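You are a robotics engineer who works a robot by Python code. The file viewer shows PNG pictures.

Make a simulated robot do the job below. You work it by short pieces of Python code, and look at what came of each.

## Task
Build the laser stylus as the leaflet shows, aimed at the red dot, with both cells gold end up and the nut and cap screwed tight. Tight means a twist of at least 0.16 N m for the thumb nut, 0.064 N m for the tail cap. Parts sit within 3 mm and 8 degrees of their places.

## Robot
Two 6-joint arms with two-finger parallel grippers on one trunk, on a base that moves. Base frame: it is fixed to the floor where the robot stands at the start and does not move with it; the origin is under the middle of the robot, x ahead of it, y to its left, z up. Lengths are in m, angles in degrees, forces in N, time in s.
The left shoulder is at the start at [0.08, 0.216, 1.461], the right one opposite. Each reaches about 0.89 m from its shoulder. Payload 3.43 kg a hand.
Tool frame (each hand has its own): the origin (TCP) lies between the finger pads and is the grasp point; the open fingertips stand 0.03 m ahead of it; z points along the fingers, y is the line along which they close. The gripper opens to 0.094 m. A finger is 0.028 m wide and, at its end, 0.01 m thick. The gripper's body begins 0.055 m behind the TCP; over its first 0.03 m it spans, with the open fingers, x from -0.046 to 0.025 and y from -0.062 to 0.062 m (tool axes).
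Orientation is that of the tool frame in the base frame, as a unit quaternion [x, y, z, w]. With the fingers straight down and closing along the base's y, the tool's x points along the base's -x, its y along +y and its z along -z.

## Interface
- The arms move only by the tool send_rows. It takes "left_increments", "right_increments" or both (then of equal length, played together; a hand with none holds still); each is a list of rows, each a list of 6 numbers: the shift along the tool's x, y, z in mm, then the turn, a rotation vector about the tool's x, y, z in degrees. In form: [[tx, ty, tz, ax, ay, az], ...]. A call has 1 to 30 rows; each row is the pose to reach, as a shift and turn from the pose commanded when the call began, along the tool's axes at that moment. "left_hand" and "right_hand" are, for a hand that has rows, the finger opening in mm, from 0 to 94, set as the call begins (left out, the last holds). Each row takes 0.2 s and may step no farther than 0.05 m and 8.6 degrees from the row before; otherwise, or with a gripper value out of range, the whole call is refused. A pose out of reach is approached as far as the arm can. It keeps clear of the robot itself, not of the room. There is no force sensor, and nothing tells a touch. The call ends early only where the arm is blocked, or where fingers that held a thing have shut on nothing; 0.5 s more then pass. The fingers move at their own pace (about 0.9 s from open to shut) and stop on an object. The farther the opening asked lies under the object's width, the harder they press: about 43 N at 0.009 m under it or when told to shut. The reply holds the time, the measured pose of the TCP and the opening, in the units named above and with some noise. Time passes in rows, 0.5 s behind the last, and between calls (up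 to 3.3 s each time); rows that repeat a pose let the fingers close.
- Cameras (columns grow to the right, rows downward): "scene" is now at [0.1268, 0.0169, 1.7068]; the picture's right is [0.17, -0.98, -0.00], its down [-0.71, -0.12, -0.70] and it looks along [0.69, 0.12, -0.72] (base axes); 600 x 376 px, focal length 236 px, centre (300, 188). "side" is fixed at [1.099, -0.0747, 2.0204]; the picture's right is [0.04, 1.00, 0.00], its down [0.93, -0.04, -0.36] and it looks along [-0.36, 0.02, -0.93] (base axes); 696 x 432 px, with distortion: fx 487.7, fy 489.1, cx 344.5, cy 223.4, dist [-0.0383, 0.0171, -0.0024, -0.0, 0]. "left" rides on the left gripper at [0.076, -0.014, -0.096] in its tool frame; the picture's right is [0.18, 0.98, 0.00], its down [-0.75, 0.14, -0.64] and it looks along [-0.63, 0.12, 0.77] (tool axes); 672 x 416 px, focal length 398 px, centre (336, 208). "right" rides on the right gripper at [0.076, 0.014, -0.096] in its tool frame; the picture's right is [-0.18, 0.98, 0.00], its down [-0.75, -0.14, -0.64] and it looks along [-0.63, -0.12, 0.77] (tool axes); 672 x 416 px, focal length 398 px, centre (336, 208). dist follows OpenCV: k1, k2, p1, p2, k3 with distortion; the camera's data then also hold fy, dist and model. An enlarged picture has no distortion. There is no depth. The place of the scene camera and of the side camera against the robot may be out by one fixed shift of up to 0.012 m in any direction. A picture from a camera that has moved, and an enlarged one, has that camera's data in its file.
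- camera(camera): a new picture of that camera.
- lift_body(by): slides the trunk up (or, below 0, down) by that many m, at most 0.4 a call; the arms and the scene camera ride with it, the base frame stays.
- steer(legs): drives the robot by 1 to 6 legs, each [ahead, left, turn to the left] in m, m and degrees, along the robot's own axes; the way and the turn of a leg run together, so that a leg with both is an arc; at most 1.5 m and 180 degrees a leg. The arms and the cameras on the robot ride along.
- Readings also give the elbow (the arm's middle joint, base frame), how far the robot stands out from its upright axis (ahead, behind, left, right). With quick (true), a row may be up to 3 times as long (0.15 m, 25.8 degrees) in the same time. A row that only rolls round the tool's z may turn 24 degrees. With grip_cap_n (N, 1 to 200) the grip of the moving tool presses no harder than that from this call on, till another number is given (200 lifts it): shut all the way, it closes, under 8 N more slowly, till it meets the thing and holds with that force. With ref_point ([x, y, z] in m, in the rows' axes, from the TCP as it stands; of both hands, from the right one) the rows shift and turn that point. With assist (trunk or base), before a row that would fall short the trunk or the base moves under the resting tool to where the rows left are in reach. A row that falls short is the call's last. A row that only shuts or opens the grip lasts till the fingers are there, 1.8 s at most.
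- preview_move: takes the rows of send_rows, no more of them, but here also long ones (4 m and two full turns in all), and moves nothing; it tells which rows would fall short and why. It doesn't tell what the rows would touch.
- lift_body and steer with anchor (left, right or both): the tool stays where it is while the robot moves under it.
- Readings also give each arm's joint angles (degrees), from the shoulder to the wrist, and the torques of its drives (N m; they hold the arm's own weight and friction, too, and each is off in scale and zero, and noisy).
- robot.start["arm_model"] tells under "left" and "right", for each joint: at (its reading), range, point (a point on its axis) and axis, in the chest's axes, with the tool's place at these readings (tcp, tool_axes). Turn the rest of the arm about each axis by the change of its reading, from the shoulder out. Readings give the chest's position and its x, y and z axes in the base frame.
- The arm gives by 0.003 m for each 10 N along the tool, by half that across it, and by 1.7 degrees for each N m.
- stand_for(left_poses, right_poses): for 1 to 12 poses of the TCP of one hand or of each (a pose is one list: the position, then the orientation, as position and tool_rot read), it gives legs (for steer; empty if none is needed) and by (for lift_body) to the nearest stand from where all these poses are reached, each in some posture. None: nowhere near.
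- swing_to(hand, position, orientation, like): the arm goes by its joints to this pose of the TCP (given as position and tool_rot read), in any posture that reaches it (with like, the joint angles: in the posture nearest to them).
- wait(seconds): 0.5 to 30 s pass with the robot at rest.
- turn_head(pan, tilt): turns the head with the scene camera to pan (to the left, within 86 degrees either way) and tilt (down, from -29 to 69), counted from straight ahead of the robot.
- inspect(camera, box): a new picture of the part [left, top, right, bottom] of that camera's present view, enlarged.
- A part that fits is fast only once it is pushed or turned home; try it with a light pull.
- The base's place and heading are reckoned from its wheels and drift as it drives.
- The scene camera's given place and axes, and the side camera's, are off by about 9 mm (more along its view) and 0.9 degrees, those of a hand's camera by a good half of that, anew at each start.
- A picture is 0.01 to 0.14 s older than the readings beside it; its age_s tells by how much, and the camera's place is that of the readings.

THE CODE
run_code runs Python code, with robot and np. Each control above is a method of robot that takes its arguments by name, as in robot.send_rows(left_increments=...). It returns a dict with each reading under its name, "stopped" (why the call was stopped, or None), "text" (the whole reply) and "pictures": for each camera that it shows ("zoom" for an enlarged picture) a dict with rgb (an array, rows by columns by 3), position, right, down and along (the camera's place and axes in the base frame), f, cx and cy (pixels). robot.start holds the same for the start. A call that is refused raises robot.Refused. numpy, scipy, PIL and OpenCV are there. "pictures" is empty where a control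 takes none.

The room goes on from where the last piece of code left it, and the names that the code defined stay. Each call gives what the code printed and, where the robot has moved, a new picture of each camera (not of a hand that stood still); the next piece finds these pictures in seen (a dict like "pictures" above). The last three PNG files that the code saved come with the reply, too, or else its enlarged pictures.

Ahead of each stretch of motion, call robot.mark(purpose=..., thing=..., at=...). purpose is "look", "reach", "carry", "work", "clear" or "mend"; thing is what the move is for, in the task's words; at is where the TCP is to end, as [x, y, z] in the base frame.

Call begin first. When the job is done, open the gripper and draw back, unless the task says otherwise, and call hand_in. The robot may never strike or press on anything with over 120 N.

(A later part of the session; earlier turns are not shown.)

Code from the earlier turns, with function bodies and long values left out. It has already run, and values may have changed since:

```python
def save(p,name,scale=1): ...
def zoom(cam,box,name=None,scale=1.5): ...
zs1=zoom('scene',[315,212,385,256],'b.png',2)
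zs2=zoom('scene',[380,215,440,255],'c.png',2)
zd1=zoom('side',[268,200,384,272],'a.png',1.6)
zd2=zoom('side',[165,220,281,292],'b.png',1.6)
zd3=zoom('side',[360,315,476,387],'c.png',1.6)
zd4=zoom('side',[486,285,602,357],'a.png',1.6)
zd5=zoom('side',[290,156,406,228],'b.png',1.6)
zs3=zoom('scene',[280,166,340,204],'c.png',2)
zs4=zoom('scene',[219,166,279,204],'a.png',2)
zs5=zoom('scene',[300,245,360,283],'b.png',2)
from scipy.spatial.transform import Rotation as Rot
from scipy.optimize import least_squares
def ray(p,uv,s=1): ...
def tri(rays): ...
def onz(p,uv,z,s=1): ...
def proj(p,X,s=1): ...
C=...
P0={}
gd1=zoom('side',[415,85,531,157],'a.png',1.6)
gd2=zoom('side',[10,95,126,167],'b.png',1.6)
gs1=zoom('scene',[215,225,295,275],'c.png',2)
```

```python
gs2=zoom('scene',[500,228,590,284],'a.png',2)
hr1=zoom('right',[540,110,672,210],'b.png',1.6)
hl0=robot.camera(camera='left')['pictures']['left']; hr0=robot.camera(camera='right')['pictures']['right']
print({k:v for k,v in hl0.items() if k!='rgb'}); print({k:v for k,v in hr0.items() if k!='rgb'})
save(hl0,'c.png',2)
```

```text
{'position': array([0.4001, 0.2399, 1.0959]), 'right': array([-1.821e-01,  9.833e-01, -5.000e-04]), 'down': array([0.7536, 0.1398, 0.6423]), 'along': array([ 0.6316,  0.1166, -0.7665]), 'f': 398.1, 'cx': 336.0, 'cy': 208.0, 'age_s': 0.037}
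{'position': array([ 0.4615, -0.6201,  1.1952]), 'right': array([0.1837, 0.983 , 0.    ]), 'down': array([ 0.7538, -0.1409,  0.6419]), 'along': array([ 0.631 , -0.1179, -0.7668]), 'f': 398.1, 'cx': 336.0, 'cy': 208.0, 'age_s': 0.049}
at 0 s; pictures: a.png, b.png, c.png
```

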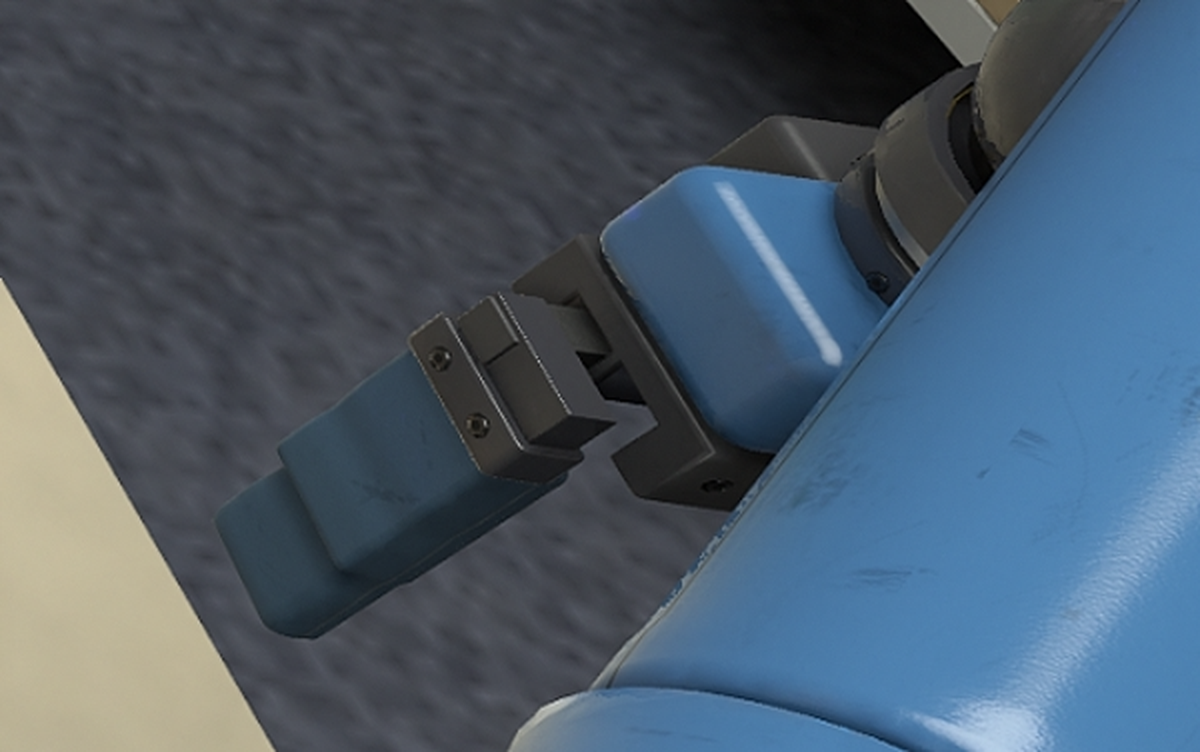

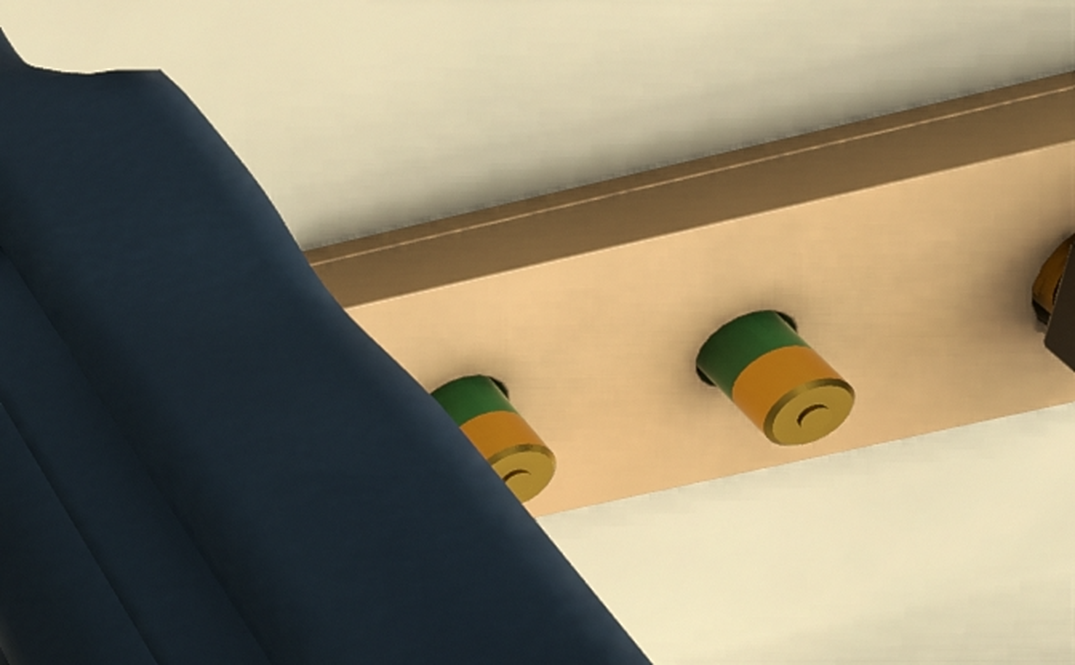

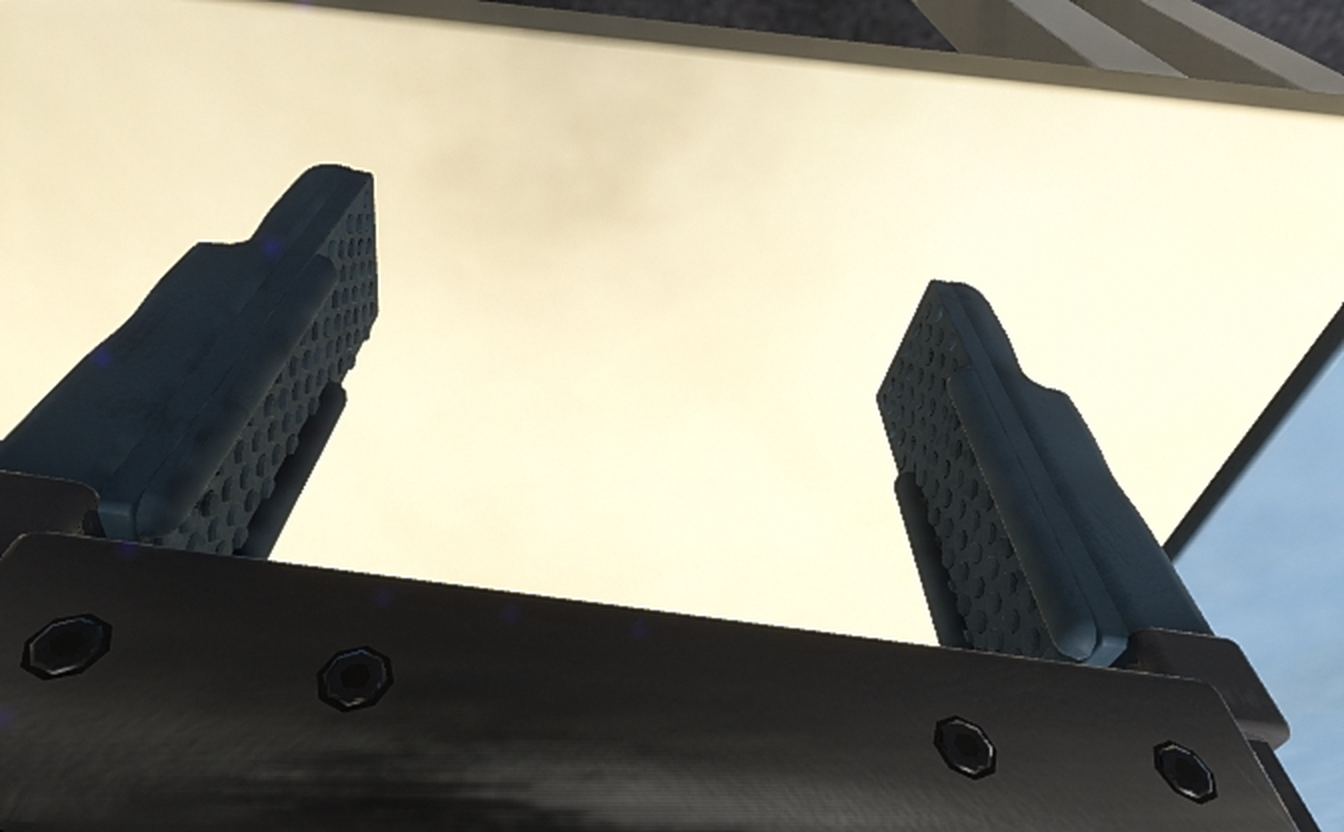

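```python
S=robot.start
def T_of(r,h): return np.array(r[h+'_position'],float),Rot.from_quat(r[h+'_tool_rot'])
for h,pics in (('left',[(hl0,2),(gd1,1.6),(gs1,2)]),('right',[(hr0,2),(gd2,1.6),(gs2,2)])):
    p,R=T_of(S,h)
    for pic,s in pics:
        print(h,[( (sx,sy),proj(pic,p+R.apply([sx*.014,sy*.047,.03]),s).round(0).tolist()) for sx in(1,-1) for sy in (-1,1)])
save(hr0,'a.png',2)
f1=zoom('left',[130,70,242,175],'b.png',1.6)
f2=zoom('left',[410,125,522,230],'c.png',1.6)
```

```text
left [((1, -1), [417.0, 181.0]), ((1, 1), [950.0, 273.0]), ((-1, -1), [420.0, 320.0]), ((-1, 1), [894.0, 393.0])]
left [((1, -1), [307.0, 458.0]), ((1, 1), [664.0, 446.0]), ((-1, -1), [319.0, 551.0]), ((-1, 1), [679.0, 539.0])]
left [((1, -1), [686.0, 596.0]), ((1, 1), [281.0, 526.0]), ((-1, -1), [722.0, 481.0]), ((-1, 1), [326.0, 414.0])]
right [((1, -1), [398.0, 275.0]), ((1, 1), [931.0, 184.0]), ((-1, -1), [453.0, 395.0]), ((-1, 1), [927.0, 323.0])]
right [((1, -1), [522.0, 503.0]), ((1, 1), [919.0, 489.0]), ((-1, -1), [502.0, 607.0]), ((-1, 1), [902.0, 592.0])]
right [((1, -1), [1037.0, 699.0]), ((1, 1), [528.0, 622.0]), ((-1, -1), [953.0, 570.0]), ((-1, 1), [460.0, 497.0])]
at 0 s; pictures: a.png, b.png, c.png
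```

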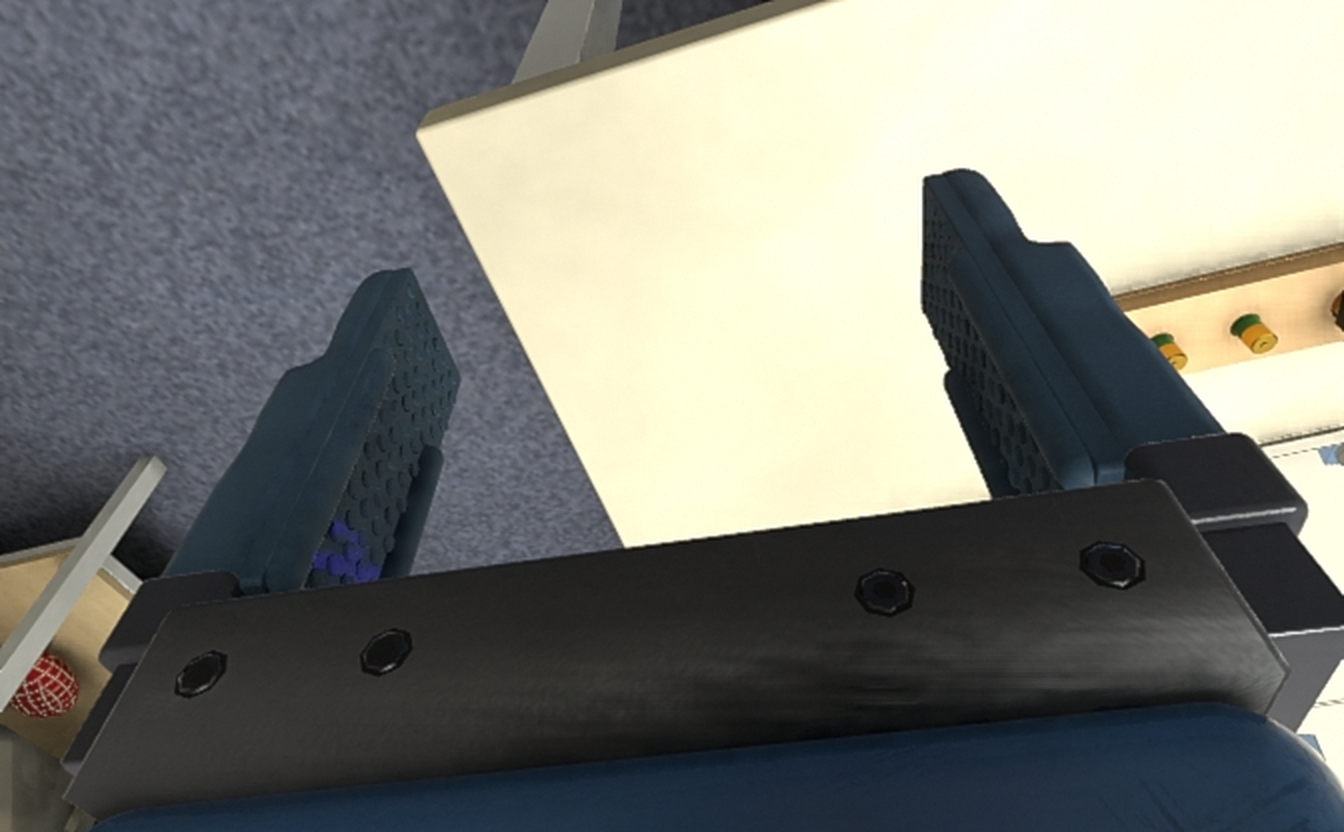

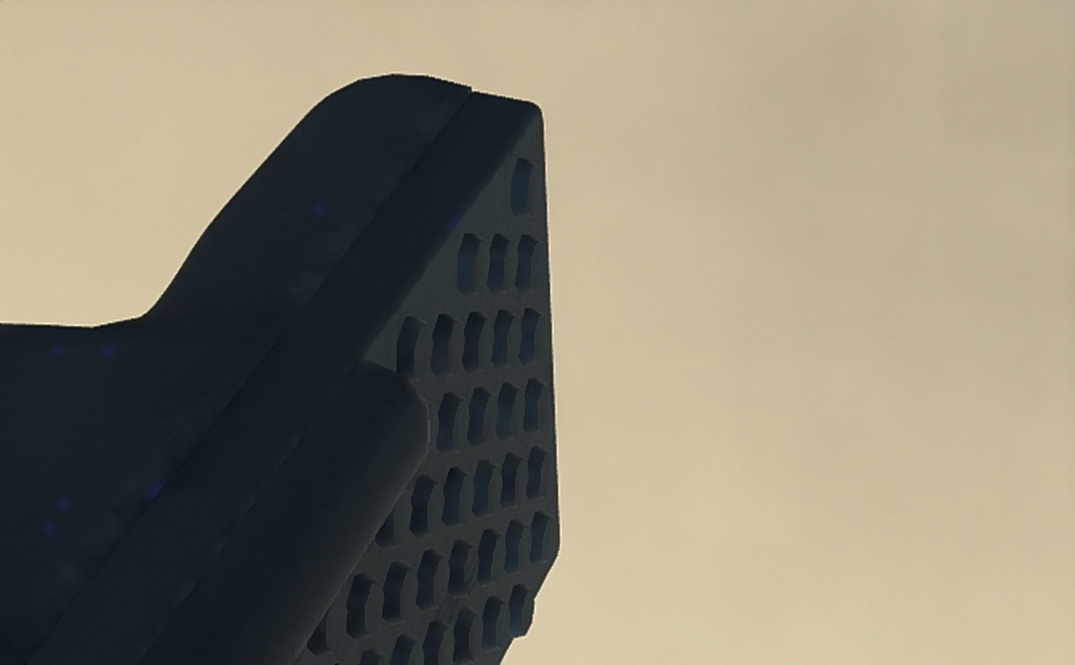

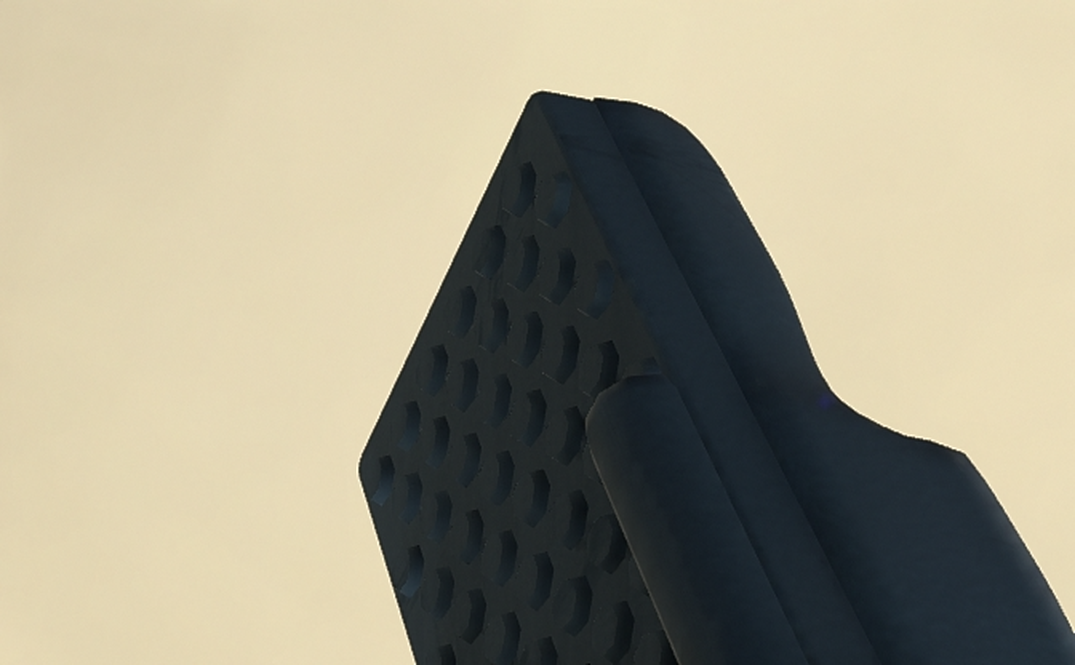

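```python
def mosaic(pics,name,cols=2,scale=1):
    W=max(p['rgb'].shape[1] for p in pics);H=max(p['rgb'].shape[0] for p in pics)
    W=700;H=440
    rows=(len(pics)+cols-1)//cols
    M=np.zeros((H*rows,W*cols,3),'uint8')
    for i,p in enumerate(pics):
        a=p['rgb'];M[(i//cols)*H:(i//cols)*H+a.shape[0],(i%cols)*W:(i%cols)*W+a.shape[1]]=a
    save({'rgb':M},name,scale)
f3=zoom('right',[160,125,272,200]);f4=zoom('right',[410,82,522,162])
t1=zoom('right',[160,35,272,105]);t2=zoom('side',[20,170,136,242]);t3=zoom('scene',[480,270,580,333]);t4=zoom('side',[480,110,596,182])
t5=zoom('scene',[140,245,240,308]);t6=zoom('side',[555,345,671,417])
mosaic([f3,f4,t1,t2],'a.png');mosaic([t3,t4,t5,t6],'b.png')
```

```text
at 0 s; pictures: a.png, b.png
```

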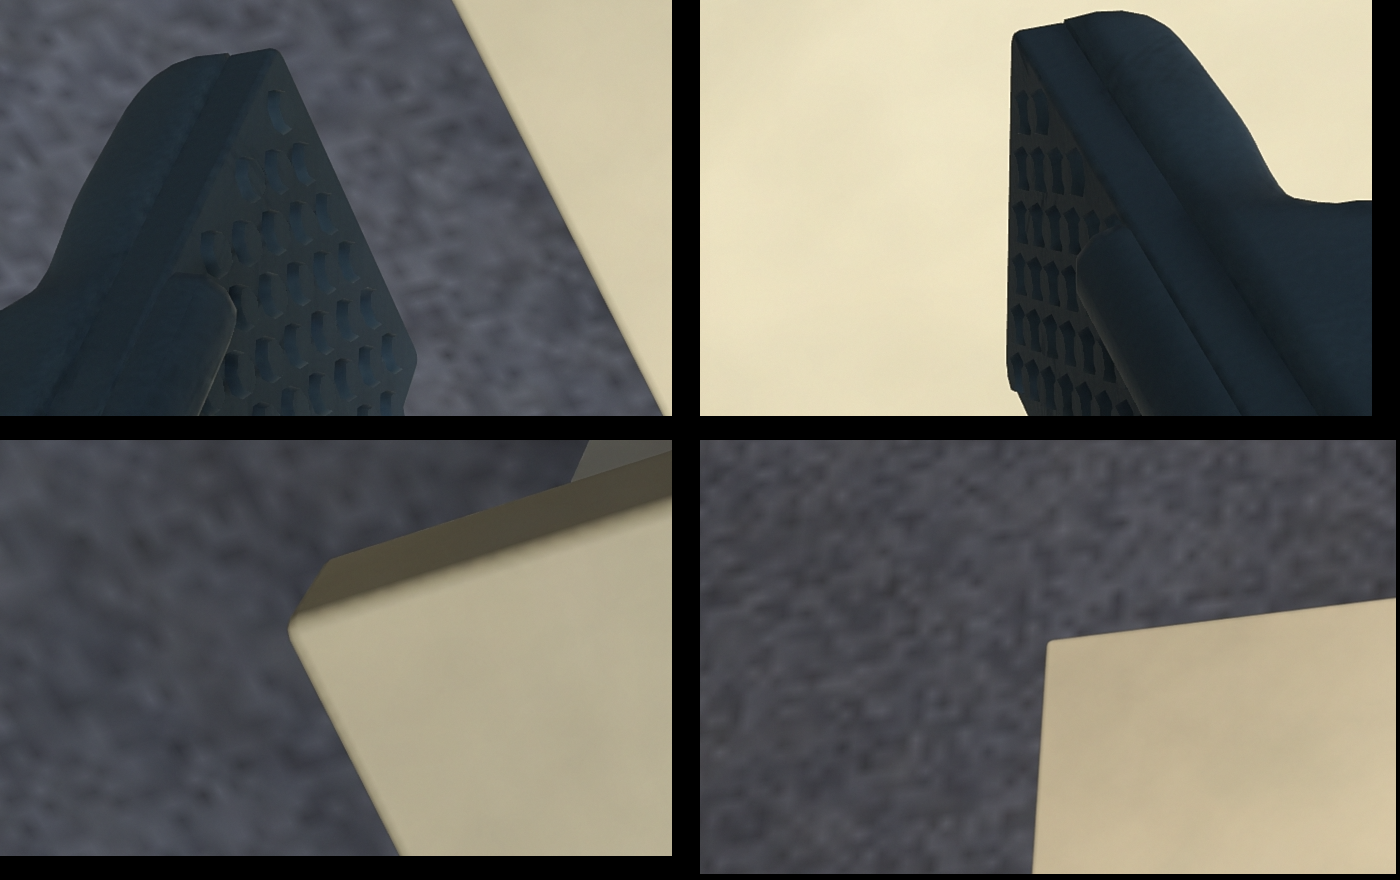

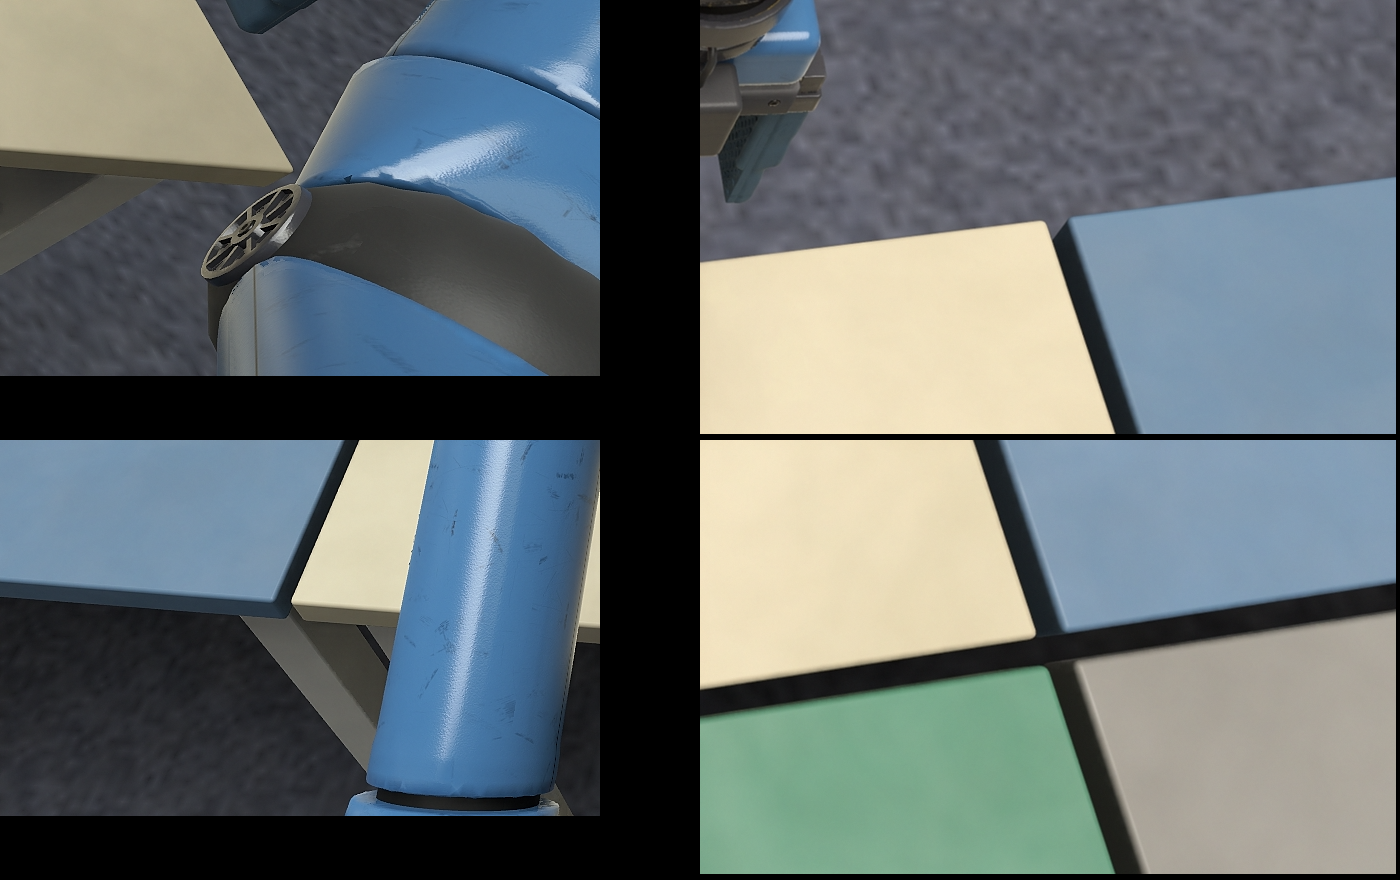

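```python
for i in range(3):
    r=robot.camera(camera='left'); print(list(r.keys()), r['pictures']['left']['position'], r['pictures']['left']['along'], r['text'])
print(S['pictures']['left']['position'],S['pictures']['right']['position'])
OBS=[]  # (cam,pic,uv(native px),landmark,sigma px)
def add(cam,pic,uv,s,lm,sig=1.0): OBS.append((cam,{k:v for k,v in pic.items() if k!='rgb'},np.array(uv,float)/s,lm,sig))
for k,(a,ua,b,ub) in C.items():
    add('scene',a,ua,2,k,1.0);add('side',b,ub,1.6,k,1.0)
add('right',hr1,(811,414),1.6,'c1',2)
add('right',t1,(287,627-440),1,'tNR',4);add('side',t2,(347,200),1,'tNR',2);add('scene',t3,(296,172),1,'tNR',2)
add('side',t4,(346,220),1,'tNL',2);add('scene',t5,(291,163),1,'tNL',2)
add('side',t6,(337,198),1,'tFL',2);add('scene',zs4,(280,35),2,'tFL',2)
L0=(T_of(S,'left'),0.094);R0=(T_of(S,'right'),0.094)
def tl(kind,sx,sy,st): return ('tool',kind,sx,sy,st)
for uv,kind,sy in (((66,647),'so',-1),((355,678),'si',-1),((965,747),'si',1),((1185,771),'so',1)): add('left',hl0,uv,2,tl(kind,1,sy,L0),1.0)
for uv,kind,sy in (((201,674),'so',-1),((386,651),'si',-1),((885,592),'si',1),((1112,565),'so',1)): add('right',hr0,uv,2,tl(kind,1,sy,R0),1.0)
add('left',f1,(542,102),1.6,tl('tip',1,-1,L0),3);add('left',f1,(560,551),1.6,tl('tip',-1,-1,L0),3)
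add('left',f2,(534,89),1.6,tl('tip',1,1,L0),3);add('left',f2,(357,468),1.6,tl('tip',-1,1,L0),3)
add('right',f3,(277,46),1,tl('tip',1,-1,R0),3);add('right',f3,(419,358),1,tl('tip',-1,-1,R0),3)
add('right',f4,(313,31),1,tl('tip',1,1,R0),3);add('right',f4,(306,375),1,tl('tip',-1,1,R0),6)
for uv,kind,sx,sy in (((417,409),'so',-1,-1),((489,407),'si',-1,-1),((740,399),'so',-1,1),((292,335),'fs',1,-1),((297,387),'fs',-1,-1),((661,562),'tip',-1,1),((299,572),'tip',-1,-1)): add('side',gd1,uv,1.6,tl(kind,sx,sy,L0),2)
for uv,kind,sx,sy in (((302,436),'so',-1,-1),((586,428),'si',-1,1),((668,426),'so',-1,1),((833,335),'fs',1,1),((823,393),'fs',-1,1),((505,606),'tip',-1,-1)): add('side',gd2,uv,1.6,tl(kind,sx,sy,R0),2)
for uv,kind,sx,sy in (((444,425),'si',1,-1),((525,438),'so',1,-1),((691,360),'fs',-1,-1),((670,422),'fs',1,-1)): add('scene',gs1,uv,2,tl(kind,sx,sy,L0),2)
for uv,kind,sx,sy in (((714,485),'so',1,1),((439,358),'fs',-1,1),((477,425),'fs',1,1)): add('scene',gs2,uv,2,tl(kind,sx,sy,R0),2)
CAMS=['scene','side','left','right']
G0=np.array([0.014,0.0,0.03, 0.025,0.045,0.027,-0.062, 0.008,0.015,-0.045]);GS=np.array([.0005,.001,.0005,.002,.01,.01,.01,.01,.01,.02])
def toolpt(g,kind,sx,sy,w):
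    if kind=='tip': return np.array([sx*g[0],sy*(w/2+g[1]),g[2]])
    if kind=='so': return np.array([sx*g[3],sy*g[4],g[6]])
    if kind=='si': return np.array([sx*g[3],sy*g[5],g[6]])
    if kind=='fs': return np.array([sx*g[7],sy*(w/2+g[8]),g[9]])
def corr(pic,c):
    M=np.array([pic['right'],pic['down'],pic['along']]).T
    U,_,Vt=np.linalg.svd(M);M=U@Vt
    M2=M@Rot.from_rotvec(c[3:6]).as_matrix()
    q=dict(pic);q['position']=np.array(pic['position'])+M@c[:3];q['right'],q['down'],q['along']=M2.T
    if len(c)>6: q['f']=pic['f']*(1+c[6])
    return q
LEVEL=[['tNR','tNL','tFL'],['sFL','sFR','sNL','sNR'],['pFL','pFR','pNL','pNR','dot'],['wFL','wFR','wNL','wNR'],['aFL','aFR','aNL','aNR'],['c1','c2']]
W=dict(P0);W.update(tNR=np.array([.55,-.75,.83]),tNL=np.array([.45,.5,.83]),tFL=np.array([1.05,.55,.83]))
EXTRA=[]
def BA(verbose=True,fs=1e-5):
    global CC,G,W,COV
    names=sorted({o[3] for o in OBS if isinstance(o[3],str)})
    for n in names:
        if n not in W: W[n]=tri([ray(corr(o[1],CC[o[0]]),o[2]) for o in OBS if o[3]==n])[0]
    x0=np.r_[np.zeros(28),G0,np.concatenate([W[n] for n in names])]
    def un(x): return {c:x[7*i:7*i+7] for i,c in enumerate(CAMS)},x[28:38],{n:x[38+3*i:41+3*i] for i,n in enumerate(names)}
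    def res(x):
        cc,g,w=un(x);out=[]
        for cam,pic,uv,lm,sig in OBS:
            if isinstance(lm,str): X=w[lm]
            else:
                (p,R),wd=lm[4];X=p+R.apply(toolpt(g,lm[1],lm[2],lm[3],wd))
            out+=list((proj(corr(pic,cc[cam]),X)-uv)/sig)
        for c in CAMS:
            st,sr=(.012,np.radians(.9)) if c in('scene','side') else (.004,np.radians(.5))
            out+=list(cc[c][:3]/st)+list(cc[c][3:6]/sr)+[cc[c][6]/fs]
        out+=list((g-G0)/GS)
        for L in LEVEL:
            L=[n for n in L if n in w]
            m=np.mean([w[n][2] for n in L]);out+=[(w[n][2]-m)/.0003 for n in L]
        for f in EXTRA: out+=list(f(w))
        return np.array(out)
    sol=least_squares(res,x0,x_scale=0.001,loss='soft_l1',f_scale=2)
    CC,G,w=un(sol.x);W.update(w)
    sd=np.sqrt(np.diag(np.linalg.inv(sol.jac.T@sol.jac)));COV=un(sd)
    if verbose:
        print('cost',sol.cost,len(sol.fun))
        for c in CAMS: print(c,(CC[c][:3]*1000).round(1),np.degrees(CC[c][3:6]).round(2),CC[c][6].round(4),'sd',(COV[0][c][:3]*1000).round(1),np.degrees(COV[0][c][3:6]).round(2))
        print('G',(G*1000).round(1))
        for i,o in enumerate(OBS):
            e=sol.fun[2*i:2*i+2]
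            if np.abs(e).max()>2: print('res',i,o[0],o[3] if isinstance(o[3],str) else o[3][:4],e.round(1))
def showW(ns=None):
    for n in (ns or sorted(W)): print(n,W[n].round(4),(COV[2][n]*1000).round(1))
BA();showW()
```

```text
['stopped', 'text', 'taken', 'pictures'] [0.4001 0.2399 1.0959] [ 0.6316  0.1166 -0.7665] taken
['stopped', 'text', 'taken', 'pictures'] [0.4001 0.2399 1.0959] [ 0.6316  0.1166 -0.7665] taken
['stopped', 'text', 'taken', 'pictures'] [0.4001 0.2399 1.0959] [ 0.6316  0.1166 -0.7665] taken
[0.4001 0.2399 1.0959] [ 0.4615 -0.6201  1.1952]
cost 15.662986184943898 240
scene [ 18.5  -7.4 -31.4] [ 0.43 -0.17 -0.16] 0.0 sd [1.7 2.1 0.9] [0.14 0.1  0.05]
side [-4.2 -0.7 -8.4] [ 0.09  0.35 -0.28] -0.0 sd [2.1 3.2 1. ] [0.16 0.09 0.03]
left [ 5.  -0.5  3.9] [ 0.03  0.27 -0.83] -0.0 sd [0.2 0.6 0.8] [0.19 0.11 0.11]
right [-1.4  2.8 -8.1] [-0.29  0.29  0.33] -0.0 sd [0.2 0.5 0.9] [0.16 0.08 0.08]
G [ 13.8   0.8  30.1  24.2  39.5  21.6 -64.    7.5  16.4 -48.8]
aFL [1.0382 0.1131 0.8742] [0.7 0.7 1.4]
aFR [1.0322 0.0802 0.8741] [0.7 0.6 1.4]
aNL [0.9214 0.1341 0.8742] [0.7 0.6 1.4]
aNR [0.9157 0.101  0.8743] [0.7 0.6 1.4]
barrel [ 0.7237 -0.3296  0.9486] [0.5 0.4 1. ]
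c1 [ 0.7285 -0.3794  0.891 ] [0.6 0.4 1. ]
c2 [ 0.7324 -0.4192  0.8911] [0.6 0.4 1.1]
cap [ 0.5644 -0.041   0.8755] [0.6 0.4 1.1]
dot [ 0.7046 -0.1456  0.8708] [0.6 0.4 1. ]
nut [0.9206 0.4135 0.874 ] [0.7 1.  1.4]
pFL [ 0.7295 -0.0925  0.8708] [0.6 0.4 1. ]
pFR [ 0.7396 -0.1924  0.8708] [0.6 0.4 1.1]
pNL [ 0.6699 -0.0985  0.8709] [0.6 0.4 1. ]
pNR [ 0.6799 -0.1983  0.8709] [0.6 0.4 1. ]
sFL [ 0.7298 -0.0079  0.8716] [0.6 0.4 1.1]
sFR [ 0.7499 -0.2051  0.8715] [0.6 0.4 1.1]
sNL [ 0.6524 -0.0159  0.8715] [0.6 0.4 1. ]
sNR [ 0.6723 -0.2131  0.8715] [0.6 0.4 1. ]
stud [ 0.696  -0.0608  0.9986] [0.5 0.4 1. ]
tFL [1.0567 0.5552 0.8569] [1.1 1.7 1.4]
tNL [0.4395 0.4922 0.8569] [1.  1.3 1.4]
tNR [ 0.5657 -0.7526  0.8569] [0.8 0.8 1.4]
wFL [ 0.7452 -0.2979  0.8735] [0.6 0.4 1.1]
wFR [ 0.7592 -0.4365  0.8736] [0.7 0.5 1.1]
wNL [ 0.6959 -0.3023  0.8734] [0.6 0.4 1.1]
wNR [ 0.7102 -0.4417  0.8734] [0.7 0.5 1.1]
at 0 s; pictures: none, as the robot has not moved
```

```python
BA(fs=0.02);showW(['stud','nut','aFL','tNR','barrel','dot'])
```

```text
cost 14.928789234439517 240
scene [ 17.9  -6.9 -30.9] [ 0.45 -0.12 -0.18] -0.0002 sd [2.  2.3 2.8] [0.15 0.11 0.06]
side [-3.8  0.3 -3.5] [ 0.14  0.33 -0.27] -0.004 sd [2.6 4.2 6.5] [0.21 0.12 0.04]
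left [ 4.9 -0.6  4.9] [-0.02  0.29 -0.84] -0.0053 sd [0.3 0.6 1.3] [0.21 0.12 0.11]
right [-1.3  2.6 -7. ] [-0.35  0.25  0.34] -0.0054 sd [0.2 0.6 1.4] [0.18 0.1  0.08]
G [ 13.7   0.7  30.1  23.9  39.4  21.6 -63.5   7.5  16.6 -48.7]
stud [ 0.696  -0.0608  0.9986] [0.5 0.5 1. ]
nut [0.9205 0.413  0.8742] [0.8 1.2 1.5]
aFL [1.0379 0.1128 0.8746] [0.9 0.7 1.5]
tNR [ 0.5655 -0.7527  0.8573] [0.8 0.9 1.5]
barrel [ 0.7236 -0.3296  0.9488] [0.6 0.6 1.1]
dot [ 0.7046 -0.1457  0.8712] [0.6 0.5 1.2]
at 0 s; pictures: none, as the robot has not moved
```

```python
BA(False)
def cp(cam,p): return corr(p,CC[cam])
def oz(cam,p,uv,z,s=1): return onz(cp(cam,p),uv,z,s)
za=W['aFL'][2]
sh=np.array([oz('side',zd3,u,za,1.6) for u in [(553,136),(607,143),(603,198),(548,190)]])
bh=np.array([oz('side',zd3,u,za,1.6) for u in [(508,471),(598,483),(591,577),(500,564)]])
ac=np.array([W[k] for k in('aNR','aNL','aFL','aFR')])
def sides(a): return (np.linalg.norm(a-np.roll(a,-1,0),axis=1)*1000).round(1)
print('small',sh.mean(0),sides(sh),'big',bh.mean(0),sides(bh),'arm',sides(ac),ac.mean(0))
d=bh.mean(0)-sh.mean(0);print(np.linalg.norm(d),np.degrees(np.arctan2(d[1],d[0])))
d=W['dot']-W['stud'];print(np.linalg.norm(d[:2]),np.degrees(np.arctan2(d[1],d[0])))
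d=W['sFR']+W['sNR']-W['sFL']-W['sNL'];print(np.degrees(np.arctan2(d[1],d[0])))
def t2_(a,ua,b,ub): return tri([ray(cp('scene',a),ua,2),ray(cp('side',b),ub,1.6)])
print('shoulder',t2_(zs1,(431,180),zd1,(711,248)))
for ua,ub in (((413,125),(737,246)),((464,128),(688,252)),((414,162),(732,204)),((465,165),(684,209))): print('sq',t2_(zs1,ua,zd1,ub))
print('plate bottom?',[ (z,proj(cp('scene',zs1),np.r_[oz('scene',zs1,(1060,632),.8705,2)[:2],z],2).round()) for z in(.862,.860,.858)])
print('arm bottom?',[ (z,proj(cp('scene',zs3),np.r_[W['aNR'][:2],z],2).round()) for z in(.862,.860,.858)])
for nm,p,a,b,z in (('nut',zd4,(503,346),(613,346),.874),('nuthole',zd4,(541,346),(574,346),.874),('cap',zd5,(504,338),(603,338),.875),('stud',zd1,(699,204),(723,204),.998),('post',zd1,(657,248),(766,248),.97),('neck',zd2,(568,229),(639,229),.9486),('bore',zd2,(576,229),(631,229),.9486),('cell',zd2,(432,326),(479,326),.891),('flange',zd2,(567,272),(696,272),.92)):
    print(nm,np.linalg.norm(oz('side',p,a,z,1.6)-oz('side',p,b,z,1.6)))
def Rz(yaw): return Rot.from_euler('z',yaw,degrees=True)*Rot.from_quat([0,1,0,0])
def pose(p,yaw): return [float(v) for v in p]+[float(v) for v in Rz(yaw).as_quat()]
print(robot.stand_for(left_poses=[pose([.975,.107,.892],-10),pose([.975,.107,1.0],-10),pose([.92,.413,.892],0),pose([.70,-.10,1.05],-84),pose([.696,-.06,1.05],0)],right_poses=[pose([.724,-.33,.96],5),pose([.705,-.146,1.11],5),pose([.564,-.04,.892],5)])['text'])
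```

```text
small [0.93403502 0.11479282 0.87419074] [13.3 13.5 13.6 13.3] big [1.01789104 0.09984343 0.87419074] [21.7 21.8 21.8 21.6] arm [ 33.6 118.6  33.5 118.4] [0.97686893 0.10708995 0.87419362]
0.08517814860680878 -10.108186426944881
0.08528162784212309 -84.21630971315203
-84.21521776959048
shoulder (array([ 0.69588213, -0.06072003,  0.9683776 ]), [np.float64(4.887199228316596e-05), np.float64(4.8871992283143904e-05)])
sq (array([ 0.70070273, -0.05469281,  0.98172516]), [np.float64(5.8934633741999005e-05), np.float64(5.893463374199744e-05)])
sq (array([ 0.7018548 , -0.06641469,  0.98182686]), [np.float64(0.00012974186046470793), np.float64(0.00012974186046471045)])
sq (array([ 0.68994684, -0.05552444,  0.98198483]), [np.float64(4.288649153294122e-06), np.float64(4.288649153300452e-06)])
sq (array([ 0.6909385 , -0.06708428,  0.98229662]), [np.float64(2.7573426020613577e-05), np.float64(2.7573426020538317e-05)])
plate bottom? [(0.862, array([1052.,  650.])), (0.86, array([1050.,  655.])), (0.858, array([1048.,  659.]))]
arm bottom? [(0.862, array([559., 584.])), (0.86, array([559., 589.])), (0.858, array([558., 594.]))]
nut 0.027798602586800038
nuthole 0.008339567179157797
cap 0.026884769187804514
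stud 0.005682328674530589
post 0.026411888979853106
neck 0.017388076848807905
bore 0.013469636976166726
cell 0.012022650380523981
flange 0.032318135127172756
legs: None
by: None
at 0 s; pictures: scene, side
```

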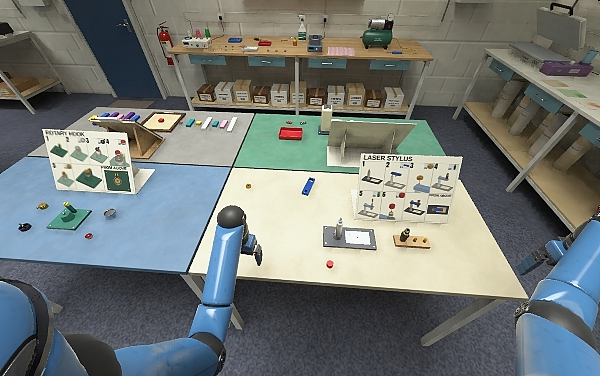

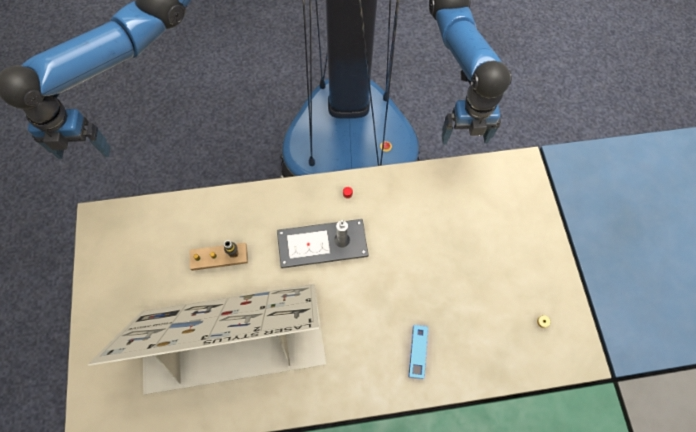

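```python
zb=zoom('side',[200,0,510,192],'a.png',1.8)
def sf(**k):
    r=robot.stand_for(**k);print(r['text'].replace('\n',' '))
sf(left_poses=[pose([.975,.107,.892],-10)])
sf(left_poses=[pose([.92,.413,.892],0)])
sf(left_poses=[pose([.92,.413,.892],0),pose([.975,.107,.892],-10)])
sf(left_poses=[pose([.70,-.10,1.05],-84),pose([.696,-.06,1.05],0)])
sf(left_poses=[pose([.92,.413,.892],0),pose([.975,.107,.892],-10),pose([.70,-.10,1.05],-84),pose([.696,-.06,1.05],0)])
sf(right_poses=[pose([.724,-.33,.96],5),pose([.705,-.146,1.11],5),pose([.564,-.04,.892],5)])
sf(right_poses=[pose([.975,.107,.892],-10)])
```

```text
legs: [[0.3, 0.0, 0.0], [0.0, 0.0, -30.0]] by: -0.1
legs: [[0.3, 0.075, 0.0], [0.0, 0.0, -30.0]] by: -0.1
legs: [[0.3, 0.075, 0.0], [0.0, 0.0, -30.0]] by: -0.1
legs: [[0.15, -0.075, 0.0]] by: 0.0
legs: None by: None
legs: None by: None
legs: [[0.3, 0.0, 0.0], [0.0, 0.0, 60.0]] by: -0.1
at 0 s; pictures: scene, side, a.png
```

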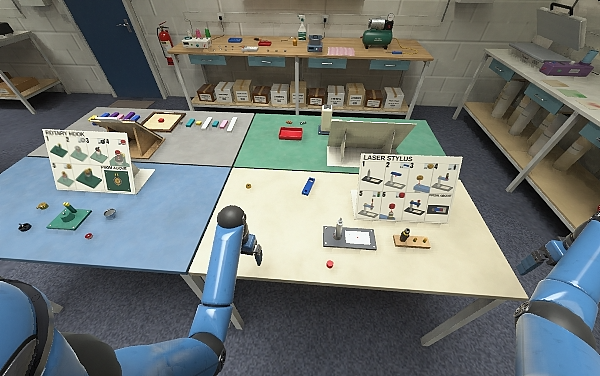

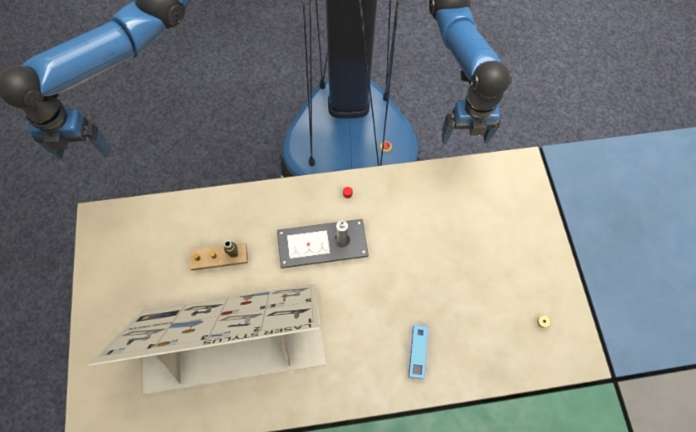

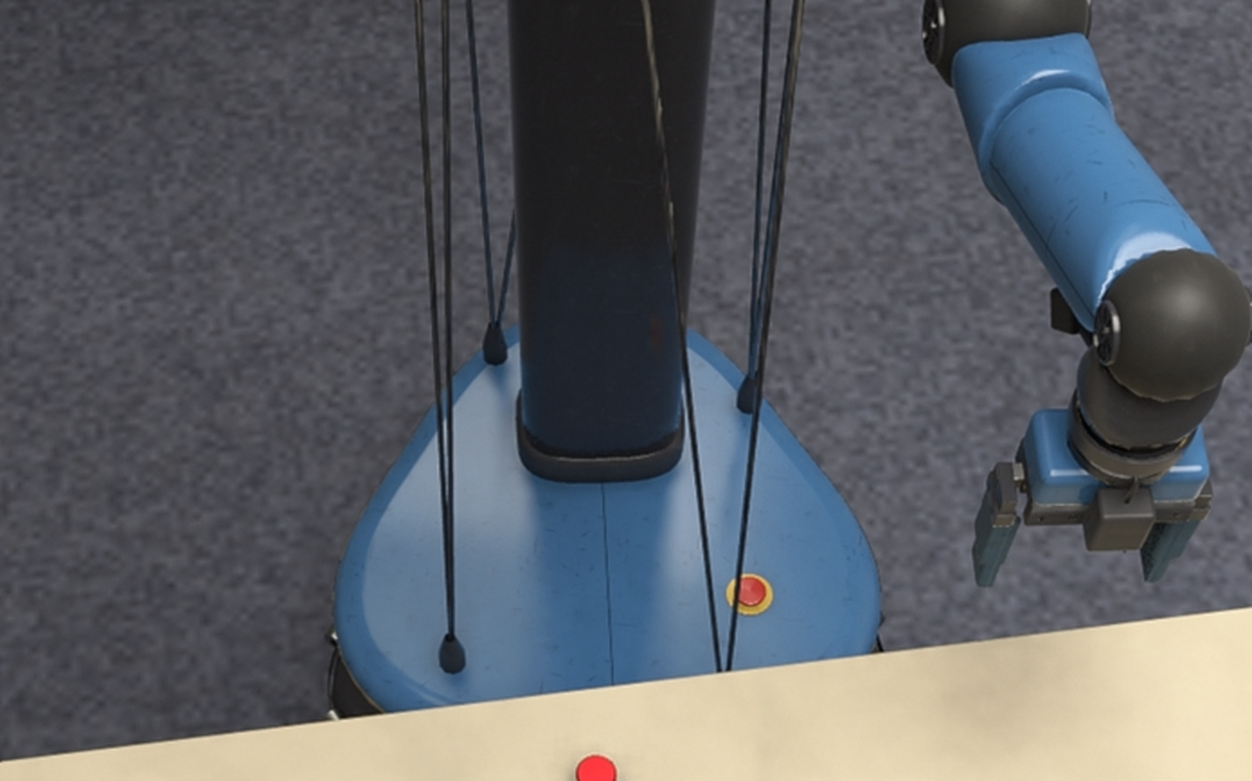

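```python
l1=zoom('scene',[345,145,475,228],'a.png',2)
l2=zoom('side',[80,255,340,416],'b.png',1.6)
l3=zoom('scene',[150,255,290,343],'c.png',2)
```

```text
at 0 s; pictures: a.png, b.png, c.png
```

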